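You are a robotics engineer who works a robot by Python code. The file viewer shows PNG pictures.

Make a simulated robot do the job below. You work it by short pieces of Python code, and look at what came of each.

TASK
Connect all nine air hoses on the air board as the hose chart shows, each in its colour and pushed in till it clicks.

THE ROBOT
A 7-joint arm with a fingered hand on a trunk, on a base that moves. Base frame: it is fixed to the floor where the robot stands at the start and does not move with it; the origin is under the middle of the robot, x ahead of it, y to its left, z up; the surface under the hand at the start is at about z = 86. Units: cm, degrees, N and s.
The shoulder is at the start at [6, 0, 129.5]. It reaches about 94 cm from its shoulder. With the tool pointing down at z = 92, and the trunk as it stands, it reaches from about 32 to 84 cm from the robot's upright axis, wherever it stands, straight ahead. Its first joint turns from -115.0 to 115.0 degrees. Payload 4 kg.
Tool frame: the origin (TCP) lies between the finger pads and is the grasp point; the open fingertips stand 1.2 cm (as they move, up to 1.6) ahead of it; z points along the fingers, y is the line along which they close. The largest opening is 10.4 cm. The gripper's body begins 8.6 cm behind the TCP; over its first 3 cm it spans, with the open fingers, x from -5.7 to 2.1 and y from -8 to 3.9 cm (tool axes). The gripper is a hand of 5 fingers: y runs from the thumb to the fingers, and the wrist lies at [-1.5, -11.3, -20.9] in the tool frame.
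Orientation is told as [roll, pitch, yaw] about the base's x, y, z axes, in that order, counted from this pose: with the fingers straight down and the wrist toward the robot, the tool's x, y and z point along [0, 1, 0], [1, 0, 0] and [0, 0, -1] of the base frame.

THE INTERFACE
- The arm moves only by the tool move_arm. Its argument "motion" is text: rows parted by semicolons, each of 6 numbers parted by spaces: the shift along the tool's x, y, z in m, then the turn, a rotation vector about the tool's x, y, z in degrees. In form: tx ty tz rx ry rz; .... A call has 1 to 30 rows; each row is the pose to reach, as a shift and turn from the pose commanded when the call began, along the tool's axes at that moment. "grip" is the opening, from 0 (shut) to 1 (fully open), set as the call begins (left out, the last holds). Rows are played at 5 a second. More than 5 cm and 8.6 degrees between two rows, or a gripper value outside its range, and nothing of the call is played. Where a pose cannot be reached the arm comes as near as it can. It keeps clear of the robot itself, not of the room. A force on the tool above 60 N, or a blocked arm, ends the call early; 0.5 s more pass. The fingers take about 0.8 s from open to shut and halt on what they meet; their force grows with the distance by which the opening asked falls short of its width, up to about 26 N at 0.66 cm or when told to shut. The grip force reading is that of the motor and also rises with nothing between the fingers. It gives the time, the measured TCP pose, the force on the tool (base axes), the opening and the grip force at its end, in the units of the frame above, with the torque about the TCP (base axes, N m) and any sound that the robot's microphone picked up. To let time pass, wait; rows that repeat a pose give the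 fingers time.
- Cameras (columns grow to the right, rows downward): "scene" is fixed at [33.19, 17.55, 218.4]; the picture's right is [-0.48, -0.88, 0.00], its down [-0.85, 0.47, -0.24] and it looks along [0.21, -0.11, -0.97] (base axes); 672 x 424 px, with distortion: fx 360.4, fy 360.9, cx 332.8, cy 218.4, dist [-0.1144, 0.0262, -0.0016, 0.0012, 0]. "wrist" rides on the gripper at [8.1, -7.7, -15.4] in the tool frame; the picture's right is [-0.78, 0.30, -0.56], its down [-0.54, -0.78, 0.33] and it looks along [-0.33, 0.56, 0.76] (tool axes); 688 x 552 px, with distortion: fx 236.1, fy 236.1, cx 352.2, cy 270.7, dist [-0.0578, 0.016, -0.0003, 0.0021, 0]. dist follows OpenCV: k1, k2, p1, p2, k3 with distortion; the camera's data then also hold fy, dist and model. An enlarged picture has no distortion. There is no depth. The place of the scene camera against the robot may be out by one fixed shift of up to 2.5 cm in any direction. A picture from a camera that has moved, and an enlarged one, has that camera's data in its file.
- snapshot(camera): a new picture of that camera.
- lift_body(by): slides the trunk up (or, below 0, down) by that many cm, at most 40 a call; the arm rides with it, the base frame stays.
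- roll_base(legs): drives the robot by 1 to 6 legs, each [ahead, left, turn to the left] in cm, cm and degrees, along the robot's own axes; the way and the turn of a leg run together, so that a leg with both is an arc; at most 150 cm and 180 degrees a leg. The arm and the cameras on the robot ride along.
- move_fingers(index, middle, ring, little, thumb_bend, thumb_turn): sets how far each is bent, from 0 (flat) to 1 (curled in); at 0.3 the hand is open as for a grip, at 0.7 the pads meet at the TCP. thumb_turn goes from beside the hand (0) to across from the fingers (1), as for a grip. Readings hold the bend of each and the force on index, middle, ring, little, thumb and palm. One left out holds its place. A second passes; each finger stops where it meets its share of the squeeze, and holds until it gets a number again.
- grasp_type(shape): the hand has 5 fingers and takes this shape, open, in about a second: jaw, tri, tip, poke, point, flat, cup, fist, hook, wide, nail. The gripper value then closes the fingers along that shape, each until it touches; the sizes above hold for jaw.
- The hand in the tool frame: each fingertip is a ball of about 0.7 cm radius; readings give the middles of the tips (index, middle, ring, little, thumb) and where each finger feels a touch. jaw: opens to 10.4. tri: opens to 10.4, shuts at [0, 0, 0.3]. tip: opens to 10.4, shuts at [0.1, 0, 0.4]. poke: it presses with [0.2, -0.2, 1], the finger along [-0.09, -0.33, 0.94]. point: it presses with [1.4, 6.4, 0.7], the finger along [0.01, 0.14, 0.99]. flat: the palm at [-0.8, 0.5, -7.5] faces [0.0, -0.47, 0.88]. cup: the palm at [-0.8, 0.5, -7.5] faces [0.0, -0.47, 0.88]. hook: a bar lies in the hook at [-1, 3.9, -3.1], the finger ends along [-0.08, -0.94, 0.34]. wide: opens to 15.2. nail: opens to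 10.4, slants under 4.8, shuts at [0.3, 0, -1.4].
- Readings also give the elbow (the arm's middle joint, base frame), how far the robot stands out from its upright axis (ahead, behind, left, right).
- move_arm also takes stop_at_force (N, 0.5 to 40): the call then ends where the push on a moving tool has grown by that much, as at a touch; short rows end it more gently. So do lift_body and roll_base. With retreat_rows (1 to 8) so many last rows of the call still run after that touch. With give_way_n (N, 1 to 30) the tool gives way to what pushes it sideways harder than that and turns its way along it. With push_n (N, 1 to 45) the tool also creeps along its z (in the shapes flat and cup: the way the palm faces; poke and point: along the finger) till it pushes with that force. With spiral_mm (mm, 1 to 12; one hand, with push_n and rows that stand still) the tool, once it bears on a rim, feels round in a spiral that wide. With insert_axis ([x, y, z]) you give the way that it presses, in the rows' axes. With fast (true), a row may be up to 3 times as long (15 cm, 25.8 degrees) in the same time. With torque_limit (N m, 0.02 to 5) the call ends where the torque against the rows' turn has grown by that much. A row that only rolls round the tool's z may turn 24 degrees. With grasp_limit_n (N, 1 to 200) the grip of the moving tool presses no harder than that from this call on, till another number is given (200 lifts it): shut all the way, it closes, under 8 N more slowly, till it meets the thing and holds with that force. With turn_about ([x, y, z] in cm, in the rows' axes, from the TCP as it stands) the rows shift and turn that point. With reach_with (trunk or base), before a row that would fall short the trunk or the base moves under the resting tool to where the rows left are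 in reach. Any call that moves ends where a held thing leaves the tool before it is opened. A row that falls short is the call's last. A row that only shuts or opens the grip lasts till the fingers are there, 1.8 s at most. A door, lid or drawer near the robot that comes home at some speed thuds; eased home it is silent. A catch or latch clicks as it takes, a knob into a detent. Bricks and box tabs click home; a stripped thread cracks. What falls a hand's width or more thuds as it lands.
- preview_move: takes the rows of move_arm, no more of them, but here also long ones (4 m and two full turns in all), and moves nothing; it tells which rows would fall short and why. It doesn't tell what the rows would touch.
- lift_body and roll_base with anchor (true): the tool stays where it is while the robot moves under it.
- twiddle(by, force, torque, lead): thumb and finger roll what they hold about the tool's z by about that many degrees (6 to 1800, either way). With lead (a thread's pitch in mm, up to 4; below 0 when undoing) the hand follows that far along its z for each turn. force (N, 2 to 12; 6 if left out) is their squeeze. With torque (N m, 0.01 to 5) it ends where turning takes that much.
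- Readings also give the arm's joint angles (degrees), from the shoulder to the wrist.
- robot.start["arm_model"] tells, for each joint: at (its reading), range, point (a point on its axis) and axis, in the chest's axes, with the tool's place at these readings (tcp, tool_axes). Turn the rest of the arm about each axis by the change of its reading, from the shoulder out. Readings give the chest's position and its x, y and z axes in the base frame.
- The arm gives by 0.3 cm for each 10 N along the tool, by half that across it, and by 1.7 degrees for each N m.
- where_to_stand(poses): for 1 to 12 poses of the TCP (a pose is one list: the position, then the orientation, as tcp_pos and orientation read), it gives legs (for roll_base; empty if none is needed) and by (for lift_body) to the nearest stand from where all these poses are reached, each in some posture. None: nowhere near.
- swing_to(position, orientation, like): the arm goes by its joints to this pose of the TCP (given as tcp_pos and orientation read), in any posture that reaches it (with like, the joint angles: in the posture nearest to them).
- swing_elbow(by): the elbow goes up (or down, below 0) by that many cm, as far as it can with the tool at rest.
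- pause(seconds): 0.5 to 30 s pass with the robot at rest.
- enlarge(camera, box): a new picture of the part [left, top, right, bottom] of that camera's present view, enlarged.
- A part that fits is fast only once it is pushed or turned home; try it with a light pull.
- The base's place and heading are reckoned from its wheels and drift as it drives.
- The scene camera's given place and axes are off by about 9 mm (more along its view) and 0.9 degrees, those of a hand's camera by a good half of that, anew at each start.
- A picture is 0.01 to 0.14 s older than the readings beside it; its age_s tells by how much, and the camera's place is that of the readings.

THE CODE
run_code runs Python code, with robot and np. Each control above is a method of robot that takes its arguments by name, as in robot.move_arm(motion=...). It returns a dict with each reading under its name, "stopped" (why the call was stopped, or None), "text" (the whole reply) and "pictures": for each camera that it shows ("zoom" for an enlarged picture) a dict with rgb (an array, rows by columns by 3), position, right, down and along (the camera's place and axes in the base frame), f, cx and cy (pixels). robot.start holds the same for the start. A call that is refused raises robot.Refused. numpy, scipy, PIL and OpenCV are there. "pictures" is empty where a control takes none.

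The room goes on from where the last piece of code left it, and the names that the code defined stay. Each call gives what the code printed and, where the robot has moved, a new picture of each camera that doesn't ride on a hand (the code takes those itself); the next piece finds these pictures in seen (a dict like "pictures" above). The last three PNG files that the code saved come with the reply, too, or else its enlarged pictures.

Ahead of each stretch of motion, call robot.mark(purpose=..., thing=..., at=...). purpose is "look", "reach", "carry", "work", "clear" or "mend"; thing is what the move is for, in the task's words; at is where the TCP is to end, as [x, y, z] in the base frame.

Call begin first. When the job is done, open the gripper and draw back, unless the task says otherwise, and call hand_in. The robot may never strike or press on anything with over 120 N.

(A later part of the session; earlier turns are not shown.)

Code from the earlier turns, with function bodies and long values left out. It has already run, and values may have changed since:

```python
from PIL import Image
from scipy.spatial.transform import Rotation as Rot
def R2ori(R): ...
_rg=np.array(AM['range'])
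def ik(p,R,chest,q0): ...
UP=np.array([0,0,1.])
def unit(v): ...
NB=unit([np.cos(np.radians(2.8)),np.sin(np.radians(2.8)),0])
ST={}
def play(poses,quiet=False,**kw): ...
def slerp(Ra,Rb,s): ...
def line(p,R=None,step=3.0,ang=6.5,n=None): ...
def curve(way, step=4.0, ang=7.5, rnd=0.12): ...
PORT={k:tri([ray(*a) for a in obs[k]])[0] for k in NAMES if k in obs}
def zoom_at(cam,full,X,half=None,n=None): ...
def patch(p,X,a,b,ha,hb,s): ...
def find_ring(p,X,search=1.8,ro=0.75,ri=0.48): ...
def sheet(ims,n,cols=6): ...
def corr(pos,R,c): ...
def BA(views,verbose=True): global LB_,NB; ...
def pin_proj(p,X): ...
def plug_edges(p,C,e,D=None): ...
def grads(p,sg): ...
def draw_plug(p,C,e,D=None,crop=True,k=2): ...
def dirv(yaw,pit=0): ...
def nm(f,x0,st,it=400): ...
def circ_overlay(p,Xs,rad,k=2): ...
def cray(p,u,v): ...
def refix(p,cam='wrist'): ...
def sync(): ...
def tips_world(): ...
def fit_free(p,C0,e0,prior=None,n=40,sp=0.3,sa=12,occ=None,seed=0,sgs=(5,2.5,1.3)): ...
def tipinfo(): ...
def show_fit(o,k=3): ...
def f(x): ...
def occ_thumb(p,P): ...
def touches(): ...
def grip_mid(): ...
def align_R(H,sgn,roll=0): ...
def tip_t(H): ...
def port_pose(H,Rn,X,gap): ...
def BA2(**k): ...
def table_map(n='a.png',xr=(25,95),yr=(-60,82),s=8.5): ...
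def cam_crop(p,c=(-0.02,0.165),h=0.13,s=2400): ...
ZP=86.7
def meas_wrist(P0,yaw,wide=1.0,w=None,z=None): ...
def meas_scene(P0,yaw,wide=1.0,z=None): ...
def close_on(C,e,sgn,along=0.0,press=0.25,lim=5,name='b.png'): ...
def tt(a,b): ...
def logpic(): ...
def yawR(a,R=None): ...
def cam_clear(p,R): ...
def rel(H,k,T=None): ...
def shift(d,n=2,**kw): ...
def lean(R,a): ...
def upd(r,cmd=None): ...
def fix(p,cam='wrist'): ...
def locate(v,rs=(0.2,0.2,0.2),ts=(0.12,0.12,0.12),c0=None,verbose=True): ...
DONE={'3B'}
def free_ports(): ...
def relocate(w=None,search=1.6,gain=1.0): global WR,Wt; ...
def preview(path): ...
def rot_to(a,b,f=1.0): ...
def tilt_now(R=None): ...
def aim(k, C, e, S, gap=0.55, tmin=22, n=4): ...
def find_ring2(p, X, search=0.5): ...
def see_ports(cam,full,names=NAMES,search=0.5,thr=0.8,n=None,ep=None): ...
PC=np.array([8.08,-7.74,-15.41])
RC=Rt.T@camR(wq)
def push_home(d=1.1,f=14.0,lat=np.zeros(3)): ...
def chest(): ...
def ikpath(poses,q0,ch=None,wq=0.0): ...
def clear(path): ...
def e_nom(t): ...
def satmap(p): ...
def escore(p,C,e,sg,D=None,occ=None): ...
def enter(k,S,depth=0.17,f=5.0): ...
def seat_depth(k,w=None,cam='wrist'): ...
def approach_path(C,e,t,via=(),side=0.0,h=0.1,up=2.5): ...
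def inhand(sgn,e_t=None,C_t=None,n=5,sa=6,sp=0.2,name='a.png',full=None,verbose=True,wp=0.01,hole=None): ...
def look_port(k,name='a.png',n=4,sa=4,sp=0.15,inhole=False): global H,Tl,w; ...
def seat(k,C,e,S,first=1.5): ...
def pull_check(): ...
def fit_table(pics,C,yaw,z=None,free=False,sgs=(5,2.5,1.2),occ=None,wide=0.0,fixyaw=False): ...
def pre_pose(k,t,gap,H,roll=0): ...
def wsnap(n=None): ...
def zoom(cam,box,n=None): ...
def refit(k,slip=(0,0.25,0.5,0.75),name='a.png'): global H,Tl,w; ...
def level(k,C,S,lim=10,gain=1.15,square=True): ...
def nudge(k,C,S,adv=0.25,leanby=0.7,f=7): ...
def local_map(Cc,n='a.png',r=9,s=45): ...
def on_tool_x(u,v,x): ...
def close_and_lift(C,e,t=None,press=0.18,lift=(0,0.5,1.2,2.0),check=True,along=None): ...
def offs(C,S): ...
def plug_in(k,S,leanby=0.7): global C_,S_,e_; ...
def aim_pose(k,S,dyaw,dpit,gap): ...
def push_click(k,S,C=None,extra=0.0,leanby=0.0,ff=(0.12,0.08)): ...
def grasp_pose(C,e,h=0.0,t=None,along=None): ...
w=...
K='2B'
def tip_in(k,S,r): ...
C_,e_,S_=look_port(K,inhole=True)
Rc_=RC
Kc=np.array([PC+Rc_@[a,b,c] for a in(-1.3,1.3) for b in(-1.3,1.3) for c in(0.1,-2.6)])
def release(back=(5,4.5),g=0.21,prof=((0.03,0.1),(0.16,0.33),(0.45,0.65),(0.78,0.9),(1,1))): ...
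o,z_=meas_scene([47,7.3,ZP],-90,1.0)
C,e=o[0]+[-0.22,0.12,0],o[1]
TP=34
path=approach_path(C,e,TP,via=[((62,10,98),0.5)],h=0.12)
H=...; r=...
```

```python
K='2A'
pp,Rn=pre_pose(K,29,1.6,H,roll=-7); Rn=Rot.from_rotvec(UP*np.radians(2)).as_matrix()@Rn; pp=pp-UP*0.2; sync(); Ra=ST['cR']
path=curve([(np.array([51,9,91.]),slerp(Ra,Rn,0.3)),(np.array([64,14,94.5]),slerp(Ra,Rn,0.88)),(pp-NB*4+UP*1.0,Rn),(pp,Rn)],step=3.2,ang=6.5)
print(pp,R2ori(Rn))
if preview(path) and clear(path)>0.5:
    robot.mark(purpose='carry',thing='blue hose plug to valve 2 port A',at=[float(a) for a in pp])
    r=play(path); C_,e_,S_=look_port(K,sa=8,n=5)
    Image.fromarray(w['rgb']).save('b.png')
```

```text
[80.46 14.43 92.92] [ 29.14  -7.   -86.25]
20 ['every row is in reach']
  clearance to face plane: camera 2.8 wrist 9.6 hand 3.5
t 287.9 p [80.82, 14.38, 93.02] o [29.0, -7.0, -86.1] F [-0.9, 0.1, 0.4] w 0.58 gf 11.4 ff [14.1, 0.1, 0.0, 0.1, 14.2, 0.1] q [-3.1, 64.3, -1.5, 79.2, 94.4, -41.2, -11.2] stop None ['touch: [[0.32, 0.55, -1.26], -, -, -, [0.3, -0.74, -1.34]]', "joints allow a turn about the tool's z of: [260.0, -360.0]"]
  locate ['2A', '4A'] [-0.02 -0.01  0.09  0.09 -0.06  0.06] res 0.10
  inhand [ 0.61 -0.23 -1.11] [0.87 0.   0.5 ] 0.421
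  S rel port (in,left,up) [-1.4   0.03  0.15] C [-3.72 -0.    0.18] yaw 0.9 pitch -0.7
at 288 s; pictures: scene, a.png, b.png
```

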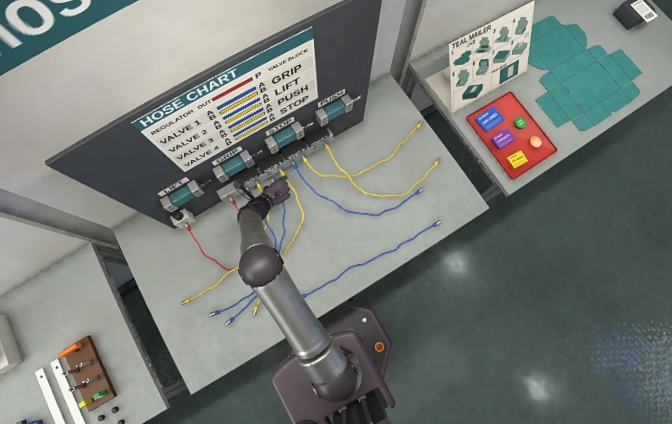

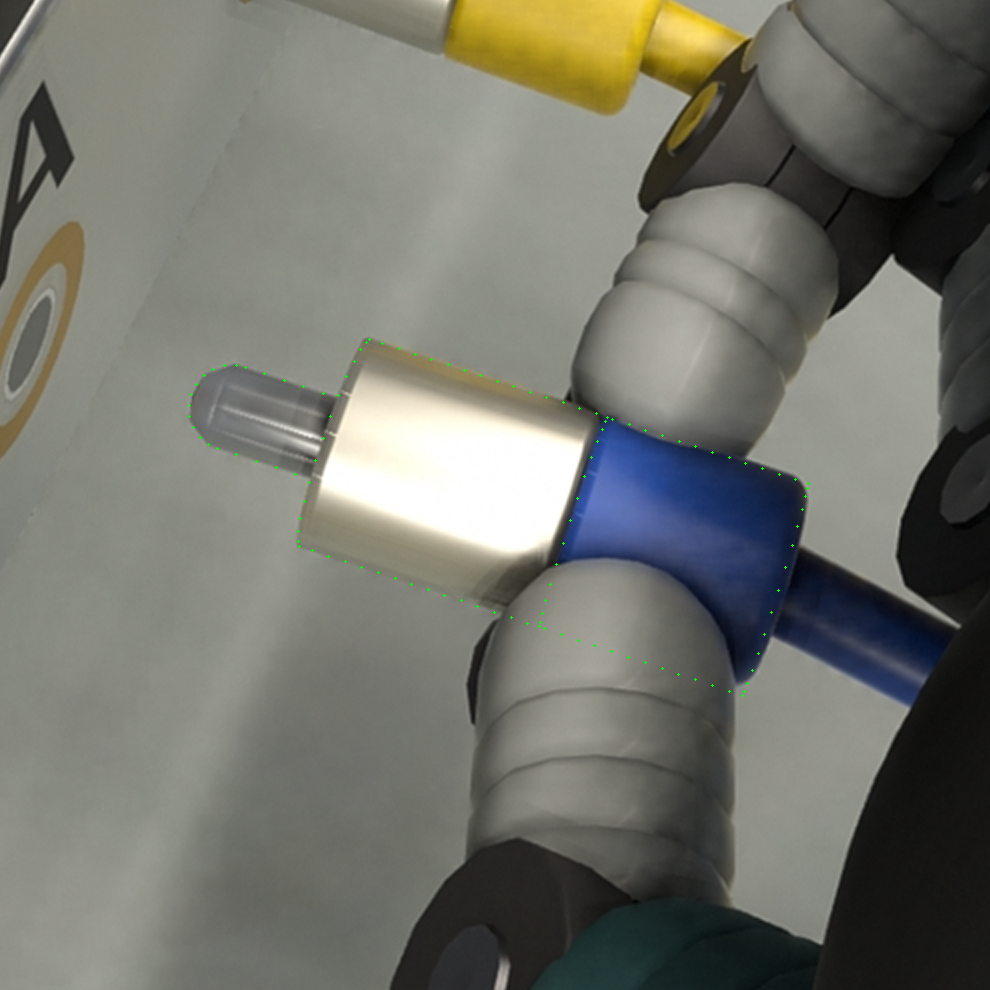

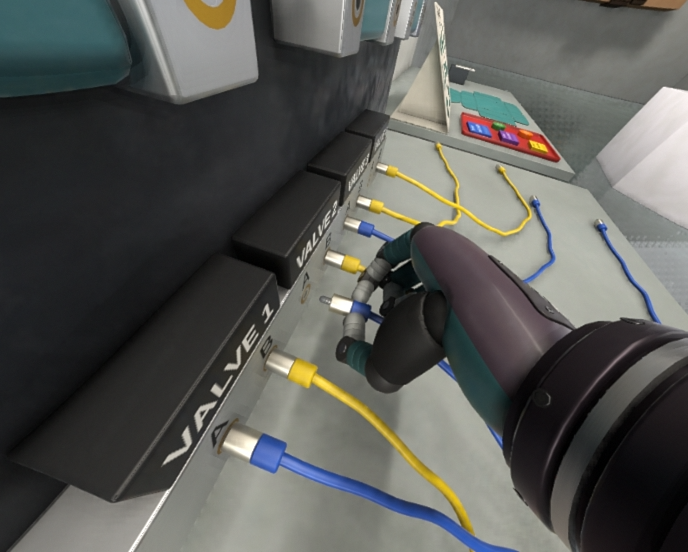

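```python
robot.mark(purpose='work',thing='push blue plug into valve 2 port A',at=[float(a) for a in ST['p']+NB*2.1])
r=enter(K,S_); C_,e_,S_=look_port(K,inhole=True)
if tip_in(K,S_,r) and offs(C_,S_)<0.36:
    ok=push_click(K,S_,C_,leanby=0.7,ff=(0.08,0.08)); print('snap',ok)
```

```text
t 289.8 p [82.16, 14.34, 92.74] o [29.2, -7.0, -86.1] F [-3.1, -0.2, 1.1] w 0.56 gf 26.2 ff [21.7, 0.1, 0.0, 0.1, 21.5, 0.1] q [-2.4, 66.2, -0.6, 75.2, 95.9, -41.9, -14.2] stop None ['touch: [[0.27, 0.51, -1.1], -, -, -, [0.34, -0.76, -1.26]]', "joints allow a turn about the tool's z of: [260.0, -360.0]"]
  locate ['2A', '4A'] [-0.01 -0.01  0.04  0.02 -0.1   0.07] res 0.06
  inhand [ 0.53 -0.17 -1.05] [ 0.92 -0.05  0.39] 0.356
  S rel port (in,left,up) [ 0.   -0.02  0.  ] C [-2.29 -0.21 -0.23] yaw 4.7 pitch 5.7
  tip in: True
t 292.0 p [83.22, 14.33, 92.83] o [29.5, -7.0, -86.8] F [-16.0, -1.7, -1.7] w 0.55 gf 26.2 ff [26.6, 0.0, 0.0, 0.0, 25.1, 0.1] q [-2.1, 67.3, 0.2, 72.4, 97.4, -42.9, -16.2] stop None ['touch: [[0.31, 0.58, -1.1], -, -, -, [0.01, -0.81, -1.16]]', "joints allow a turn about the tool's z of: [260.0, -360.0]", 'heard: snap']
  clearance to face plane: camera 0.2 wrist 6.9 hand 1.0
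t 292.9 p [83.07, 14.54, 92.83] o [29.5, -6.9, -86.7] F [1.5, -2.9, -1.8] w 0.49 gf 26.8 ff [25.1, 0.1, 0.0, 0.1, 22.1, 0.1] q [-3.1, 66.6, -1.4, 73.8, 97.7, -41.8, -15.0] stop None ['touch: [[0.51, 0.57, -0.98], -, -, -, [0.23, -0.9, -1.2]]', "joints allow a turn about the tool's z of: [260.0, -360.0]"]
  2A wrist gap -0.01 side -0.09 score 0.29
snap True
at 293 s; pictures: scene, a.png, b.png, c.png
```

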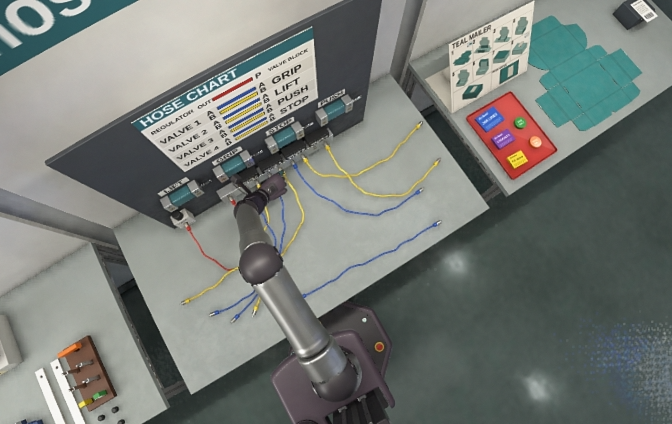

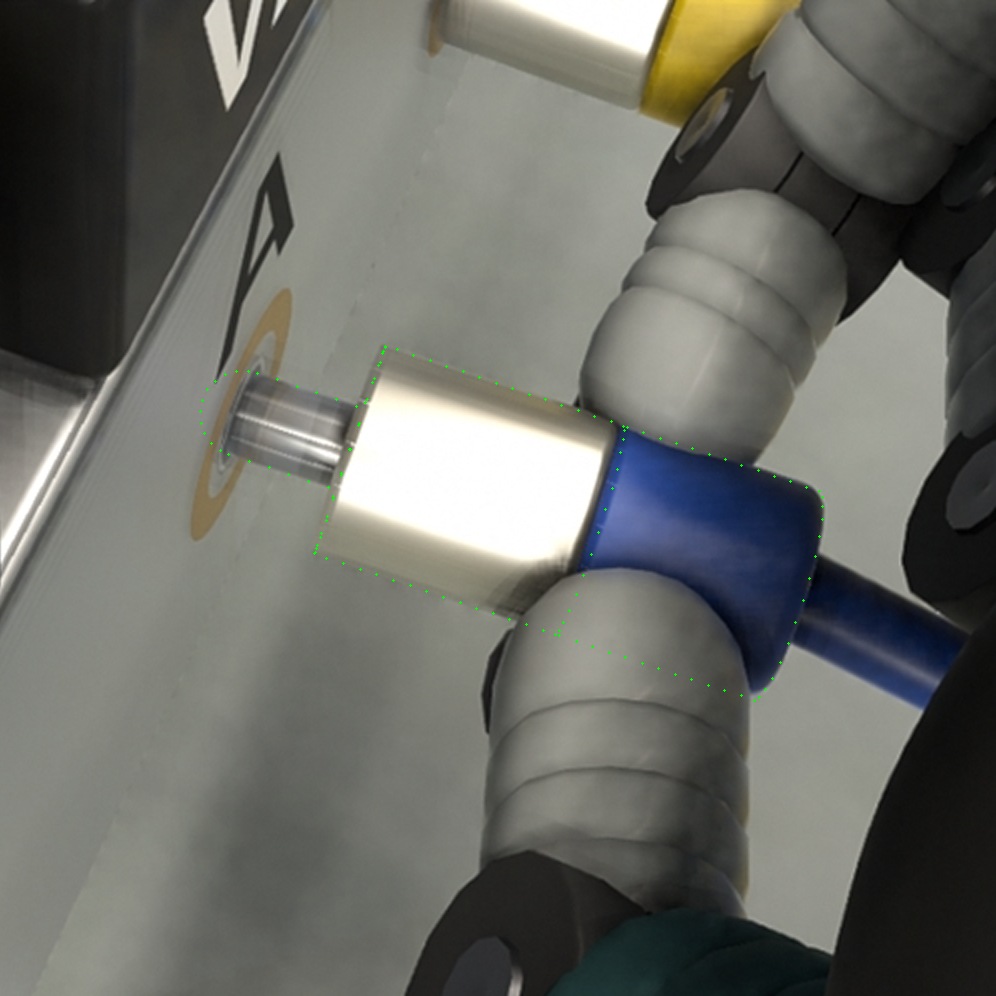

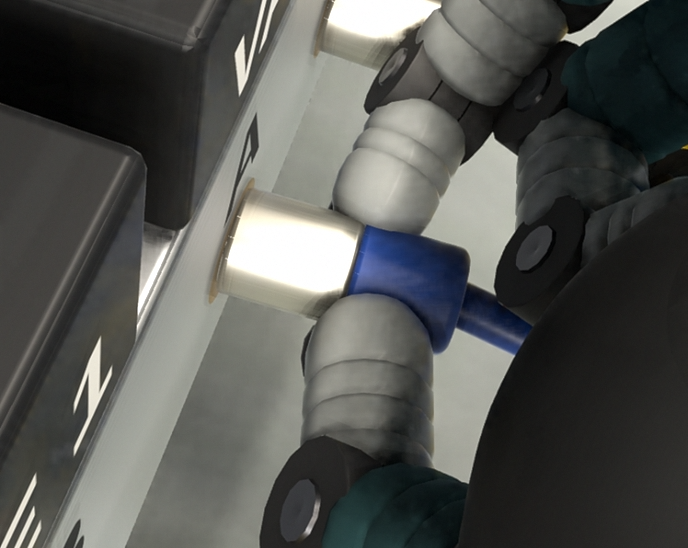

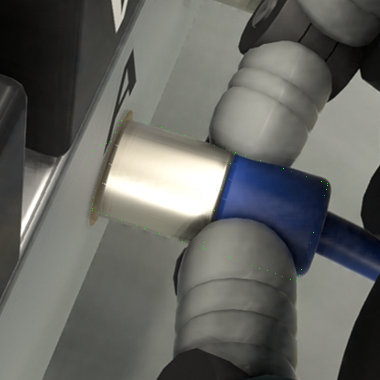

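```python
DONE.add(K)
robot.mark(purpose='clear',thing='blue plug in valve 2 port A',at=[float(a) for a in ST['p']-NB*5+UP*4.5])
r=release(g=0.19); scf=table_map()
o,z_=meas_scene([40,25.5,ZP],90,1.0); print(o); Image.fromarray(draw_plug(z_,*o[:2],k=1)).save('c.png')
Hn=dict(C=np.array([0.6,-0.23,-1.1]),e=e_nom(28))
for dz in (0,5,8):
    ch=chest()+[0,0,dz]; print('dz',dz)
    for k in ('4A','LA','LB','GA','GB'):
        p,R=pre_pose(k,28 if k=='4A' else 23,-0.7,Hn,roll=-8 if k=='4A' else 0); q,er=ik(p,R,ch,np.array(ST['r']['joint angles'])); print(' ',k,np.round(q),round(er,2))
    for P0,yaw in (([40,25.5,ZP],90),([45,44,ZP],120),([50,55,ZP],80),([58.6,64,ZP],90)):
        p,R=grasp_pose(np.array(P0),dirv(yaw),t=30); q,er=ik(p,R,ch,np.array([0,60,0,110,100,30,-80.])); print(' ',P0,np.round(q),round(er,2))
```

```text
t 295.5 p [77.87, 14.86, 97.46] o [29.6, -6.9, -86.3] F [-0.7, 0.7, -0.4] w 2.1 gf 0.1 ff [0.1, 0.1, 0.1, 0.0, 0.1, 0.0] q [-4.6, 55.7, -2.4, 88.5, 94.1, -41.0, -9.4] stop None ["joints allow a turn about the tool's z of: [260.0, -360.0]"]
(array([40.09, 25.21, 86.7 ]), array([0.01, 1.  , 0.  ]), np.float64(89.24264756084459), np.float64(0.41196071380249716))
dz 0
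  4A [ 16.  72.  -1.  62.  95. -31. -30.] 0.0
  LA [-28.  63.   7.  46. 130. -79. -40.] 0.0
  LB [-20.  55.   6.  60. 128. -69. -40.] 0.0
  GA [-11.  51.   6.  68. 126. -61. -43.] 0.0
  GB [ -1.  49.   5.  71. 124. -53. -48.] 0.0
  [40, 25.5, 86.7] [  26.   71.  -10.  137.  126.   69. -158.] 0.0
  [45, 44, 86.7] [ -11.   64.   -4.  126.  130.   55. -144.] 0.0
  [50, 55, 86.7] [-107.  104.  -59.  120.  164.   46.  -27.] 0.01
  [58.6, 64, 86.7] [-71.  76. -37.  98. 164.  32. -79.] 0.01
dz 5
  4A [ 16.  78.  -2.  58.  92. -31. -25.] 0.0
  LA [-28.  67.   7.  47. 129. -76. -36.] 0.0
  LB [-20.  60.   6.  61. 126. -66. -36.] 0.0
  GA [-11.  56.   6.  69. 123. -58. -38.] 0.0
  GB [ -2.  54.   5.  72. 120. -50. -42.] 0.0
  [40, 25.5, 86.7] [  25.   81.  -10.  130.  129.   72. -159.] 0.0
  [45, 44, 86.7] [ -11.   74.   -4.  120.  133.   57. -146.] 0.0
  [50, 55, 86.7] [-112.  117.  -60.  114.  164.   45.  -12.] 0.79
  [58.6, 64, 86.7] [-79.  91. -48.  93. 164.  36. -60.] 0.02
dz 8
  4A [ 16.  83.  -2.  54.  91. -31. -24.] 0.0
  LA [-28.  70.   7.  46. 128. -74. -34.] 0.0
  LB [-20.  63.   6.  61. 125. -64. -34.] 0.0
  GA [-11.  59.   5.  68. 121. -56. -35.] 0.0
  GB [ -2.  57.   5.  72. 118. -48. -39.] 0.0
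  [40, 25.5, 86.7] [  24.   86.  -10.  125.  131.   73. -159.] 0.0
  [45, 44, 86.7] [ -11.   79.   -4.  116.  134.   58. -147.] 0.0
  [50, 55, 86.7] [-112.  120.  -59.  110.  164.   42.   -9.] 1.51
  [58.6, 64, 86.7] [-87. 106. -59.  89. 164.  39. -40.] 0.04
at 296 s; pictures: scene, a.png, c.png
```

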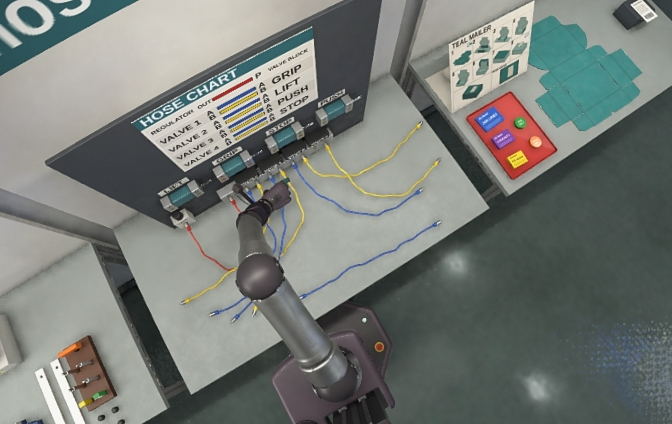

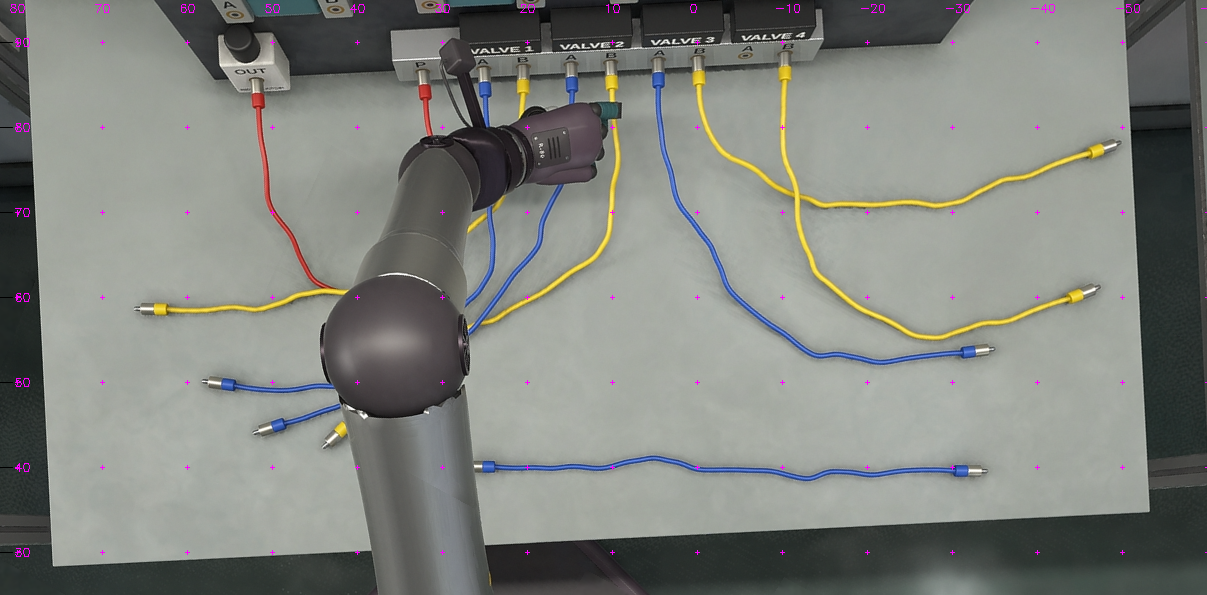

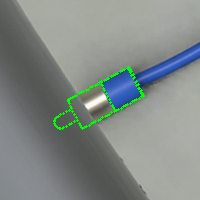

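```python
C,e=np.array([39.95,25.35,ZP]),dirv(90); TP=33
path=approach_path(C,e,TP,via=[((60,20,100),0.5)],h=0.12); preview(path)
for dz in (4,6):
    print(dz); preview([(p-UP*dz*min(1,(i+1)/4),R) for i,(p,R) in enumerate(path)])
def cost(ch,poses,seeds):
    tot=0; out=[]
    for (p,R),s in zip(poses,seeds):
        q,er=ik(p,R,ch,np.array(s,float)); m=np.minimum(q-_rg[:,0],_rg[:,1]-q); out.append((np.round(q),round(er,2))); tot+=10*er+np.sum(np.clip(25-m,0,None)**2)/100+abs(q[2])/30
    return tot,out
picks=[([43.8,42.2,ZP],135),([44.6,50,ZP],108),([49.8,55.7,ZP],87),([58.6,64,ZP],90)]
poses=[grasp_pose(np.array(P),dirv(y),t=26) for P,y in picks]+[pre_pose(k,22,-0.7,Hn) for k in ('LB','LA','GA','GB')]
seeds=[[0,60,0,110,110,50,-140]]*4+[[0,55,0,65,125,-60,-40]]*4
res=[]
for bx in (4,10):
  for by in (35,45,55,62):
    for bz in (121.8,126.8):
        c,out=cost(np.array([bx,by,bz]),poses,seeds); res.append((c,bx,by,bz,out))
res.sort(key=lambda t:t[0])
for t in res[:8]: print(round(t[0],1),t[1:4])
for t in res[:2]:
    for q in t[4]: print(q)
    print()
print(ST['r']['stands out'])
```

```text
15 ["would fall short: row 12, 13, 14, 15 (row 12: the arm would meet the robot's body; short by 1.2 cm and 2.0 degrees; the last pose is in reach with the trunk moved by 5.0 cm; with reach_with the robot looks for a place from which the rows are in reach)"]
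4
15 ["would fall short: row 12, 13, 14, 15 (row 12: the arm would meet the robot's body; short by 1.1 cm and 2.0 degrees; another posture of the arm reaches the last pose; with reach_with the robot looks for a place from which the rows are in reach)"]
6
15 ["would fall short: row 12, 13 (row 12: the arm would meet the robot's body; short by 1.0 cm and 2.0 degrees; another posture of the arm reaches the last pose; with reach_with the robot looks for a place from which the rows are in reach)"]
1.4 (4, 55, 126.8)
1.4 (4, 55, 121.8)
1.6 (10, 62, 126.8)
1.7 (10, 62, 121.8)
1.9 (10, 55, 121.8)
2.3 (10, 55, 126.8)
6.9 (4, 45, 121.8)
8.2 (4, 45, 126.8)
(array([  30.,   74.,  -12.,   90.,   65.,   61., -128.]), np.float64(0.0))
(array([  28.,   70.,   -6.,  110.,  101.,   50., -140.]), np.float64(0.0))
(array([  14.,   71.,   -3.,  115.,  138.,   50., -143.]), np.float64(0.0))
(array([   1.,   71.,   -1.,  102.,  143.,   39., -133.]), np.float64(0.0))
(array([  7.,  62.,   2.,  55., 129., -48., -61.]), np.float64(0.0))
(array([ -2.,  61.,   2.,  58., 128., -53., -53.]), np.float64(0.0))
(array([ 15.,  66.,   3.,  47., 132., -45., -72.]), np.float64(0.0))
(array([ 23.,  74.,   5.,  30., 139., -47., -88.]), np.float64(0.0))

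(array([  30.,   66.,  -12.,   95.,   62.,   62., -125.]), np.float64(0.0))
(array([  28.,   62.,   -6.,  115.,   97.,   49., -135.]), np.float64(0.0))
(array([  14.,   61.,   -4.,  121.,  136.,   48., -140.]), np.float64(0.0))
(array([   1.,   62.,   -1.,  107.,  140.,   36., -130.]), np.float64(0.0))
(array([  7.,  58.,   3.,  54., 132., -51., -66.]), np.float64(0.0))
(array([ -2.,  56.,   3.,  57., 131., -57., -58.]), np.float64(0.0))
(array([ 15.,  62.,   4.,  46., 135., -49., -76.]), np.float64(0.0))
(array([ 23.,  71.,   5.,  29., 141., -51., -91.]), np.float64(0.0))

[68.7, 27.6, 27.6, 27.6]
at 296 s; pictures: scene
```

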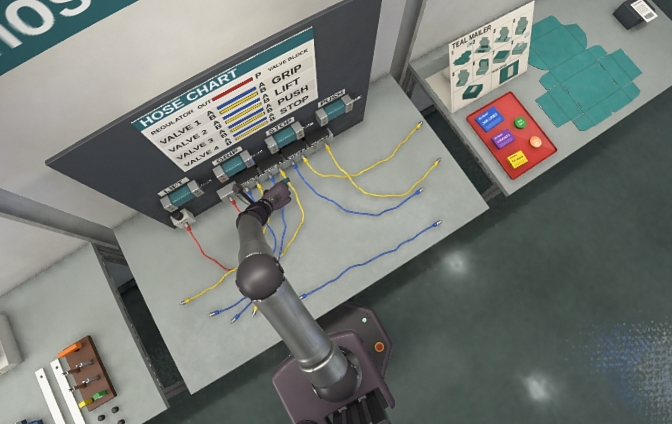

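```python
for ROLL,TP in ((6,32),(9,31),(12,30)):
    path=approach_path(C,e,TP,via=[((60,20,100),0.5)],h=0.12); print(ROLL,TP); preview(path)
    qs=ikpath(path,ST['r']['joint angles']); print(np.round(qs[-1][0]))
```

```text
6 32
15 ['every row is in reach']
[ 53.  67.  11. 136. -57. -40.  14.]
9 31
15 ['every row is in reach']
[ 56.  66.  15. 136. -53. -33.  11.]
12 30
15 ['every row is in reach']
[ 58.  66.  19. 136. -47. -27.   6.]
at 296 s; pictures: scene
```

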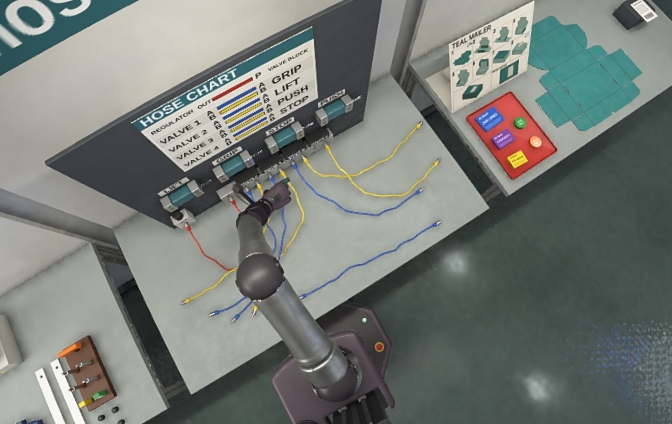

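```python
ROLL,TP=6,33
path=approach_path(C,e,TP,via=[((60,20,100),0.5)],h=0.15)
if preview(path):
    robot.mark(purpose='reach',thing='blue hose plug (fourth blue hose)',at=[float(a) for a in path[-1][0]])
    r=play(path,grip=0.22)
    err=np.linalg.norm(ST['p']-path[-1][0]); print('err',err)
    if r['stopped'] is None and err<0.6 and abs(r['contact_force'][2])<4:
        r=close_and_lift(C,e,t=TP,press=0.12,check=True); H=inhand(1,e_nom(TP)); print(H['C'],H['e'],H['s'])
```

```text
15 ['every row is in reach']
t 299.1 p [40.27, 25.04, 85.76] o [33.1, 5.6, 0.2] F [-0.3, 0.0, 0.5] w 2.28 gf 0.1 ff [0.0, 0.0, 0.4, 0.0, 0.1, 0.0] q [48.5, 66.8, 6.1, 134.9, -61.0, -44.4, 19.7] stop None ["joints allow a turn about the tool's z of: [270.0, -310.0]"]
err 0.45105765683668386
  seen [39.99 25.38 86.7 ] 89.4 0.56 expected [39.95 25.35 86.7 ] 90.0
t 301.0 p [40.12, 25.37, 85.66] o [33.2, 6.1, 0.3] F [0.7, -0.4, 2.0] w 0.79 gf 6.0 ff [6.7, 0.0, 0.1, 0.0, 6.6, 0.1] q [48.0, 67.1, 6.3, 135.1, -60.1, -44.4, 19.4] stop None ['mean force: [0.5, -1.02, 3.08]', 'touch: [[0.4, 0.52, -1.05], -, -, -, [0.31, -0.83, -1.28]]', "joints allow a turn about the tool's z of: [270.0, -310.0]"]
  tips tool [0.44, 0.97, -1.29] [0.25, -1.32, -1.55] world [41.01 25.07 86.87] [38.74 24.75 87.23] gap 2.31 bend [0.74, 0.99, 1.0, 1.0, 0.5, 1.0]
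t 302.6 p [39.97, 25.54, 87.42] o [33.2, 6.1, 0.3] F [-0.3, -0.2, -1.0] w 0.58 gf 11.4 ff [10.8, 0.0, 0.0, 0.0, 11.0, 0.1] q [48.5, 63.3, 6.9, 137.4, -61.2, -43.4, 21.2] stop None ['touch: [[0.4, 0.57, -0.91], -, -, -, [0.4, -0.82, -1.08]]', "joints allow a turn about the tool's z of: [270.0, -310.0]"]
  tips tool [0.48, 1.03, -1.3] [0.3, -1.3, -1.47] world [40.92 25.26 88.65] [38.61 25.01 88.94] gap 2.34 bend [0.74, 1.0, 1.0, 1.0, 0.5, 1.0]
  C [39.84 25.62 88.62] yaw 92.0 pitch -0.1 score 0.425 tool [ 0.62 -0.24 -0.94] [ 0.83 -0.03  0.55]
[ 0.62 -0.24 -0.94] [ 0.83 -0.03  0.55] 0.42523034201186455
at 303 s; pictures: scene, c.png, a.png
```

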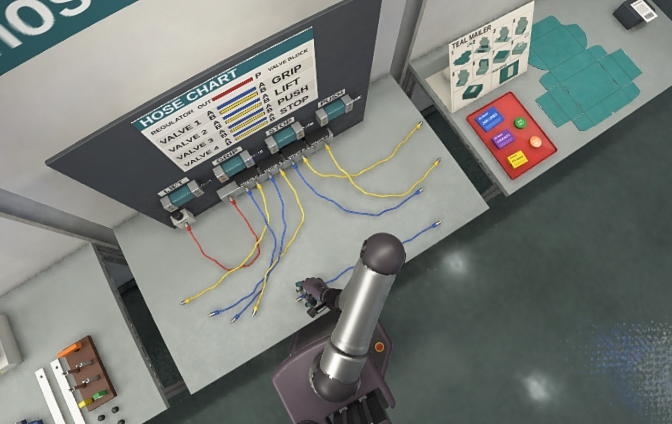

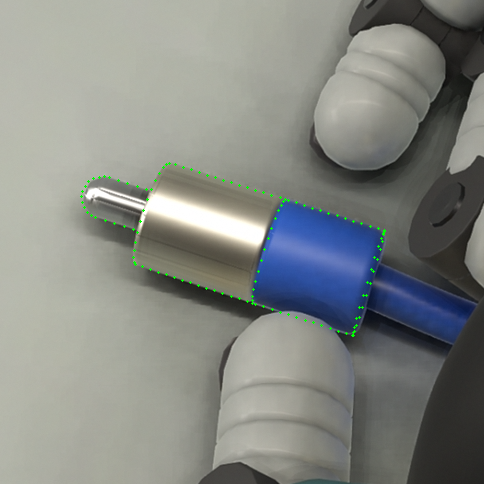

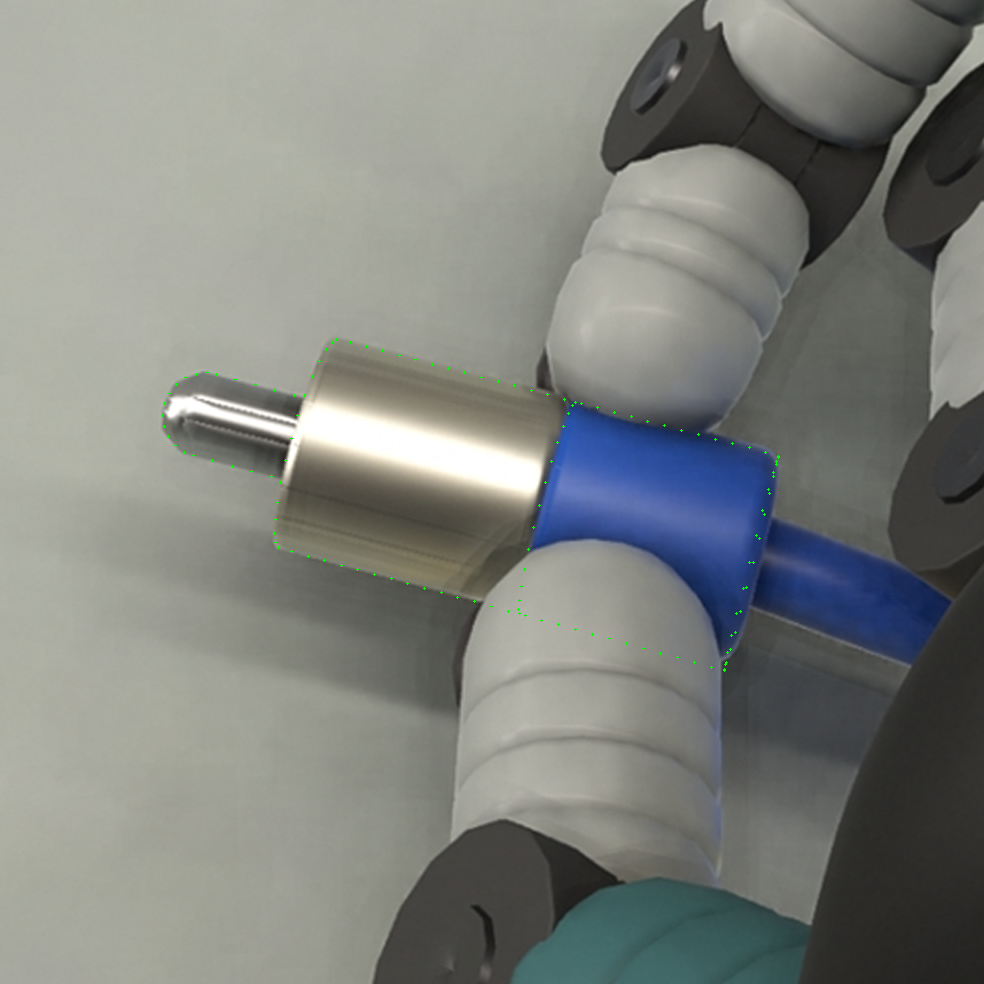

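```python
K='4A'; ROLL=0
pp,Rn=pre_pose(K,30,1.6,H,roll=-7); pp=pp-UP*0.15; sync(); Ra=ST['cR']
path=curve([(np.array([47,20,92.]),slerp(Ra,Rn,0.25)),(np.array([63,1,95.]),slerp(Ra,Rn,0.8)),(pp-NB*4.5+UP*1.0,Rn),(pp,Rn)],step=3.2,ang=6.5)
print(pp,R2ori(Rn)); print([np.round(q) for q,_ in ikpath(path,ST['r']['joint angles'])][::3])
if preview(path) and clear(path)>0.5:
    robot.mark(purpose='carry',thing='blue hose plug to valve 4 port A',at=[float(a) for a in pp])
    r=play(path); C_,e_,S_=look_port(K,sa=8,n=5)
    Image.fromarray(w['rgb']).save('b.png')
```

```text
[81.3  -4.92 93.04] [ 30.22  -7.   -88.93]
[array([ 48.,  63.,   7., 137., -59., -43.,  22.]), array([ 48.,  53.,  11., 139., -43., -44.,  27.]), array([ 45.,  49.,  11., 134., -25., -43.,  32.]), array([ 37.,  48.,   9., 126.,  -2., -40.,  33.]), array([ 27.,  50.,   2., 113.,  24., -34.,  29.]), array([ 15.,  58.,  -8.,  93.,  55., -26.,  14.]), array([ 15.,  68.,  -4.,  71.,  87., -29., -16.])]
20 ['every row is in reach']
  clearance to face plane: camera 2.8 wrist 9.4 hand 3.7
t 307.2 p [81.32, -5.04, 93.08] o [29.9, -7.3, -89.1] F [0.9, -0.2, -0.1] w 0.53 gf 11.9 ff [11.0, 0.0, 0.0, 0.0, 10.7, 0.0] q [12.1, 68.8, -9.1, 69.7, 93.0, -26.6, -18.3] stop None ['touch: [[0.51, 0.51, -0.91], -, -, -, [0.4, -0.8, -0.98]]', "joints allow a turn about the tool's z of: [90.0, -10.0]"]
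  locate ['4A'] [ 0.    0.   -0.    0.1   0.01  0.02] res 0.06
  inhand [ 0.71 -0.28 -0.97] [ 0.93 -0.01  0.37] 0.403
  S rel port (in,left,up) [-1.54 -0.06  0.37] C [-3.83 -0.04  0.03] yaw -0.5 pitch 8.5
at 307 s; pictures: scene, a.png, b.png
```

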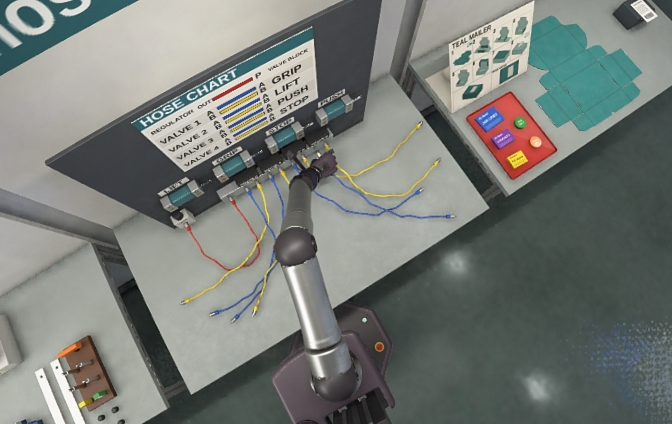

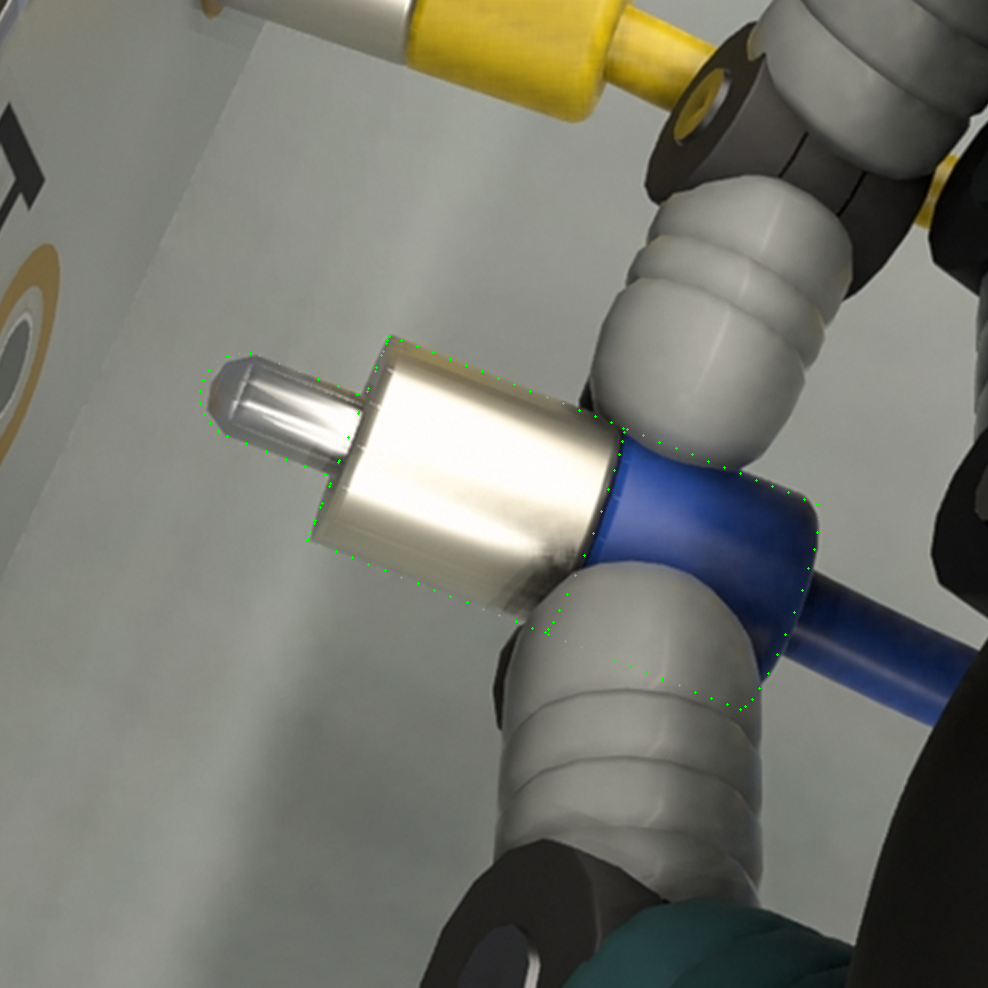

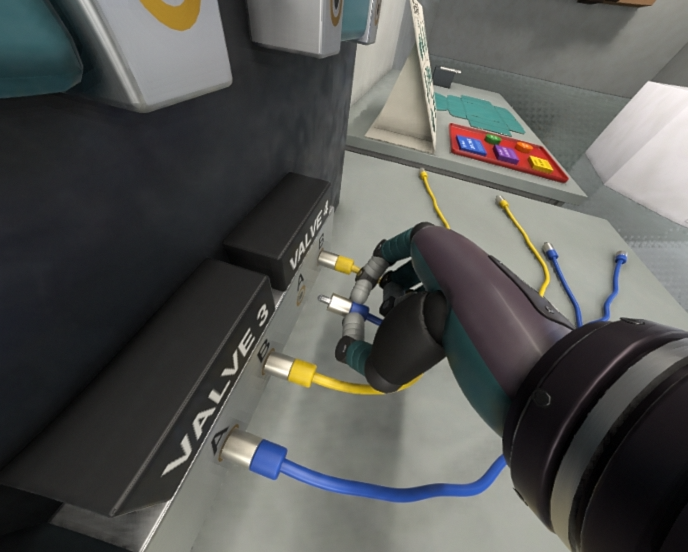

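```python
best=None
for dy,dp in((2.5,3.5),(2.5,4.5),(2.5,5.5)):
    p,R,Q=aim_pose(K,S_,dy,dp,-0.72); print(dy,dp,'cam',p+R@PC,round(tilt_now(R),1)); c=clear([(p,R)])
    if c>-0.15 or best is None: best=(dy,dp)
print(best)
p,R,Q=aim_pose(K,S_,*best,0.65); sync()
robot.mark(purpose='work',thing='push blue plug into valve 4 port A',at=[float(a) for a in p+NB*1.4])
r=play(line(p,R,n=3)); C_,e_,S_=look_port(K)
```

```text
2.5 3.5 cam [ 83.13   4.98 109.1 ] 26.6
  clearance to face plane: camera -0.0 wrist 6.8 hand 1.5
2.5 4.5 cam [ 83.39   5.01 109.13] 25.6
  clearance to face plane: camera -0.3 wrist 6.5 hand 1.4
2.5 5.5 cam [ 83.65   5.03 109.16] 24.6
  clearance to face plane: camera -0.5 wrist 6.2 hand 1.4
(2.5, 3.5)
t 309.4 p [82.08, -4.85, 92.86] o [26.7, -7.3, -86.0] F [0.0, 0.7, 0.6] w 0.53 gf 11.1 ff [11.0, 0.1, 0.0, 0.0, 10.7, 0.0] q [14.1, 69.2, -5.8, 66.8, 97.0, -27.5, -28.9] stop None ['touch: [[0.42, 0.54, -0.94], -, -, -, [0.4, -0.84, -0.87]]', "joints allow a turn about the tool's z of: [70.0, -10.0]"]
  locate ['4A'] [-0.    0.    0.    0.11  0.02  0.01] res 0.05
  inhand [ 0.68 -0.27 -0.95] [0.91 0.02 0.42] 0.376
  S rel port (in,left,up) [-0.71  0.12  0.  ] C [-3.02  0.11 -0.09] yaw 0.3 pitch 2.2
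at 310 s; pictures: scene, a.png
```

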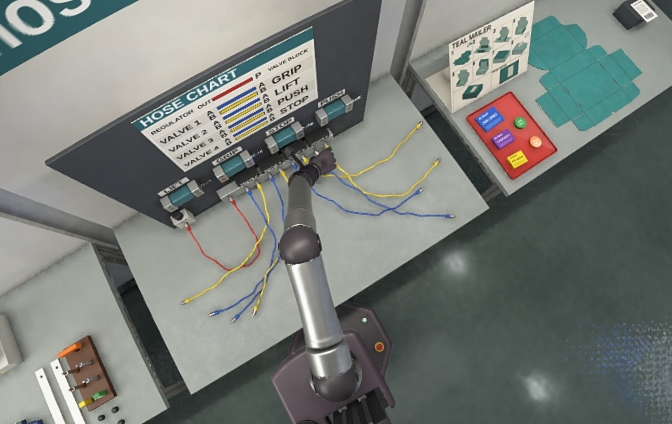

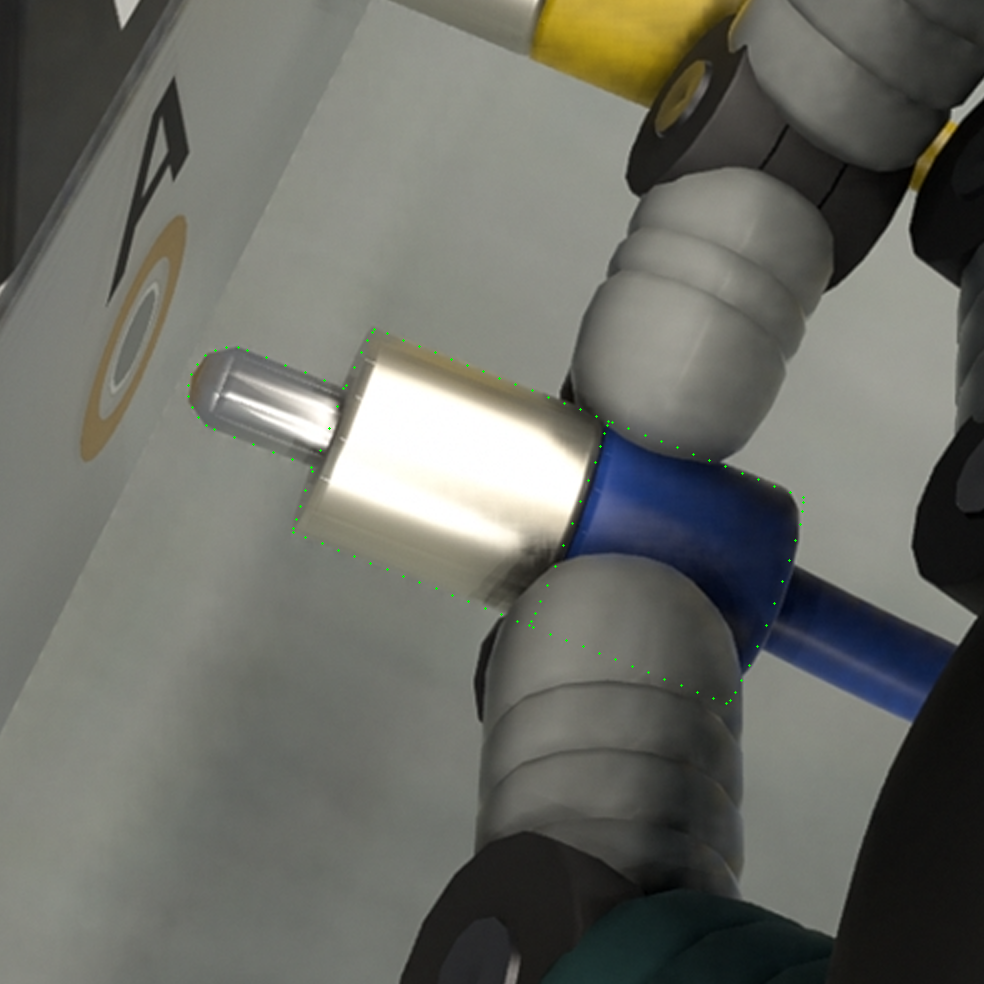

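```python
r=enter(K,S_); C_,e_,S_=look_port(K,inhole=True); tipinfo()
if tip_in(K,S_,r) and offs(C_,S_)<0.3:
    ok=push_click(K,S_,C_,leanby=0.7,ff=(0.08,0.04)); print('snap',ok)
```

```text
t 311.3 p [82.9, -5.03, 92.77] o [26.6, -7.3, -86.0] F [-2.4, 0.3, -1.3] w 0.49 gf 25.9 ff [19.9, 0.1, 0.0, 0.0, 20.0, 0.1] q [14.8, 70.4, -4.4, 64.2, 98.6, -28.6, -31.8] stop None ['touch: [[0.01, 0.51, -0.78], -, -, -, [0.05, -0.83, -0.83]]', "joints allow a turn about the tool's z of: [70.0, -10.0]"]
  locate ['4A'] [-0.    0.01 -0.    0.19  0.03  0.01] res 0.08
  inhand [ 0.68 -0.28 -0.99] [0.94 0.   0.34] 0.334
  S rel port (in,left,up) [ 0.06 -0.01 -0.02] C [-2.24 -0.08 -0.29] yaw 1.7 pitch 6.8
  tips tool [0.32, 0.9, -1.33] [0.3, -1.3, -1.47] world [82.44 -5.77 94.13] [82.22 -3.58 93.96] gap 2.2 bend [0.74, 1.0, 1.0, 1.0, 0.5, 1.0]
  tip in: True
t 314.0 p [83.88, -4.88, 93.11] o [27.0, -7.2, -86.5] F [-16.4, -0.7, -0.3] w 0.51 gf 26.0 ff [24.5, 0.0, 0.0, 0.0, 24.6, 0.0] q [15.3, 71.4, -2.8, 61.3, 100.4, -30.1, -34.7] stop None ['touch: [[0.27, 0.44, -0.9], -, -, -, [0.16, -0.81, -0.9]]', "joints allow a turn about the tool's z of: [60.0, -10.0]", 'heard: snap']
  clearance to face plane: camera -0.1 wrist 6.6 hand 1.3
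t 315.9 p [83.81, -4.78, 93.18] o [27.0, -7.2, -86.2] F [3.2, -2.3, -2.5] w 0.47 gf 26.5 ff [22.1, 0.1, 0.1, 0.0, 22.2, 0.1] q [15.1, 70.4, -3.5, 63.1, 99.1, -29.1, -32.7] stop None ['touch: [[0.41, 0.44, -0.85], -, -, -, [0.18, -0.79, -0.91]]', "joints allow a turn about the tool's z of: [70.0, -10.0]"]
  4A wrist gap 0.10 side -0.01 score 0.28
snap True
at 316 s; pictures: scene, a.png, b.png, c.png
```

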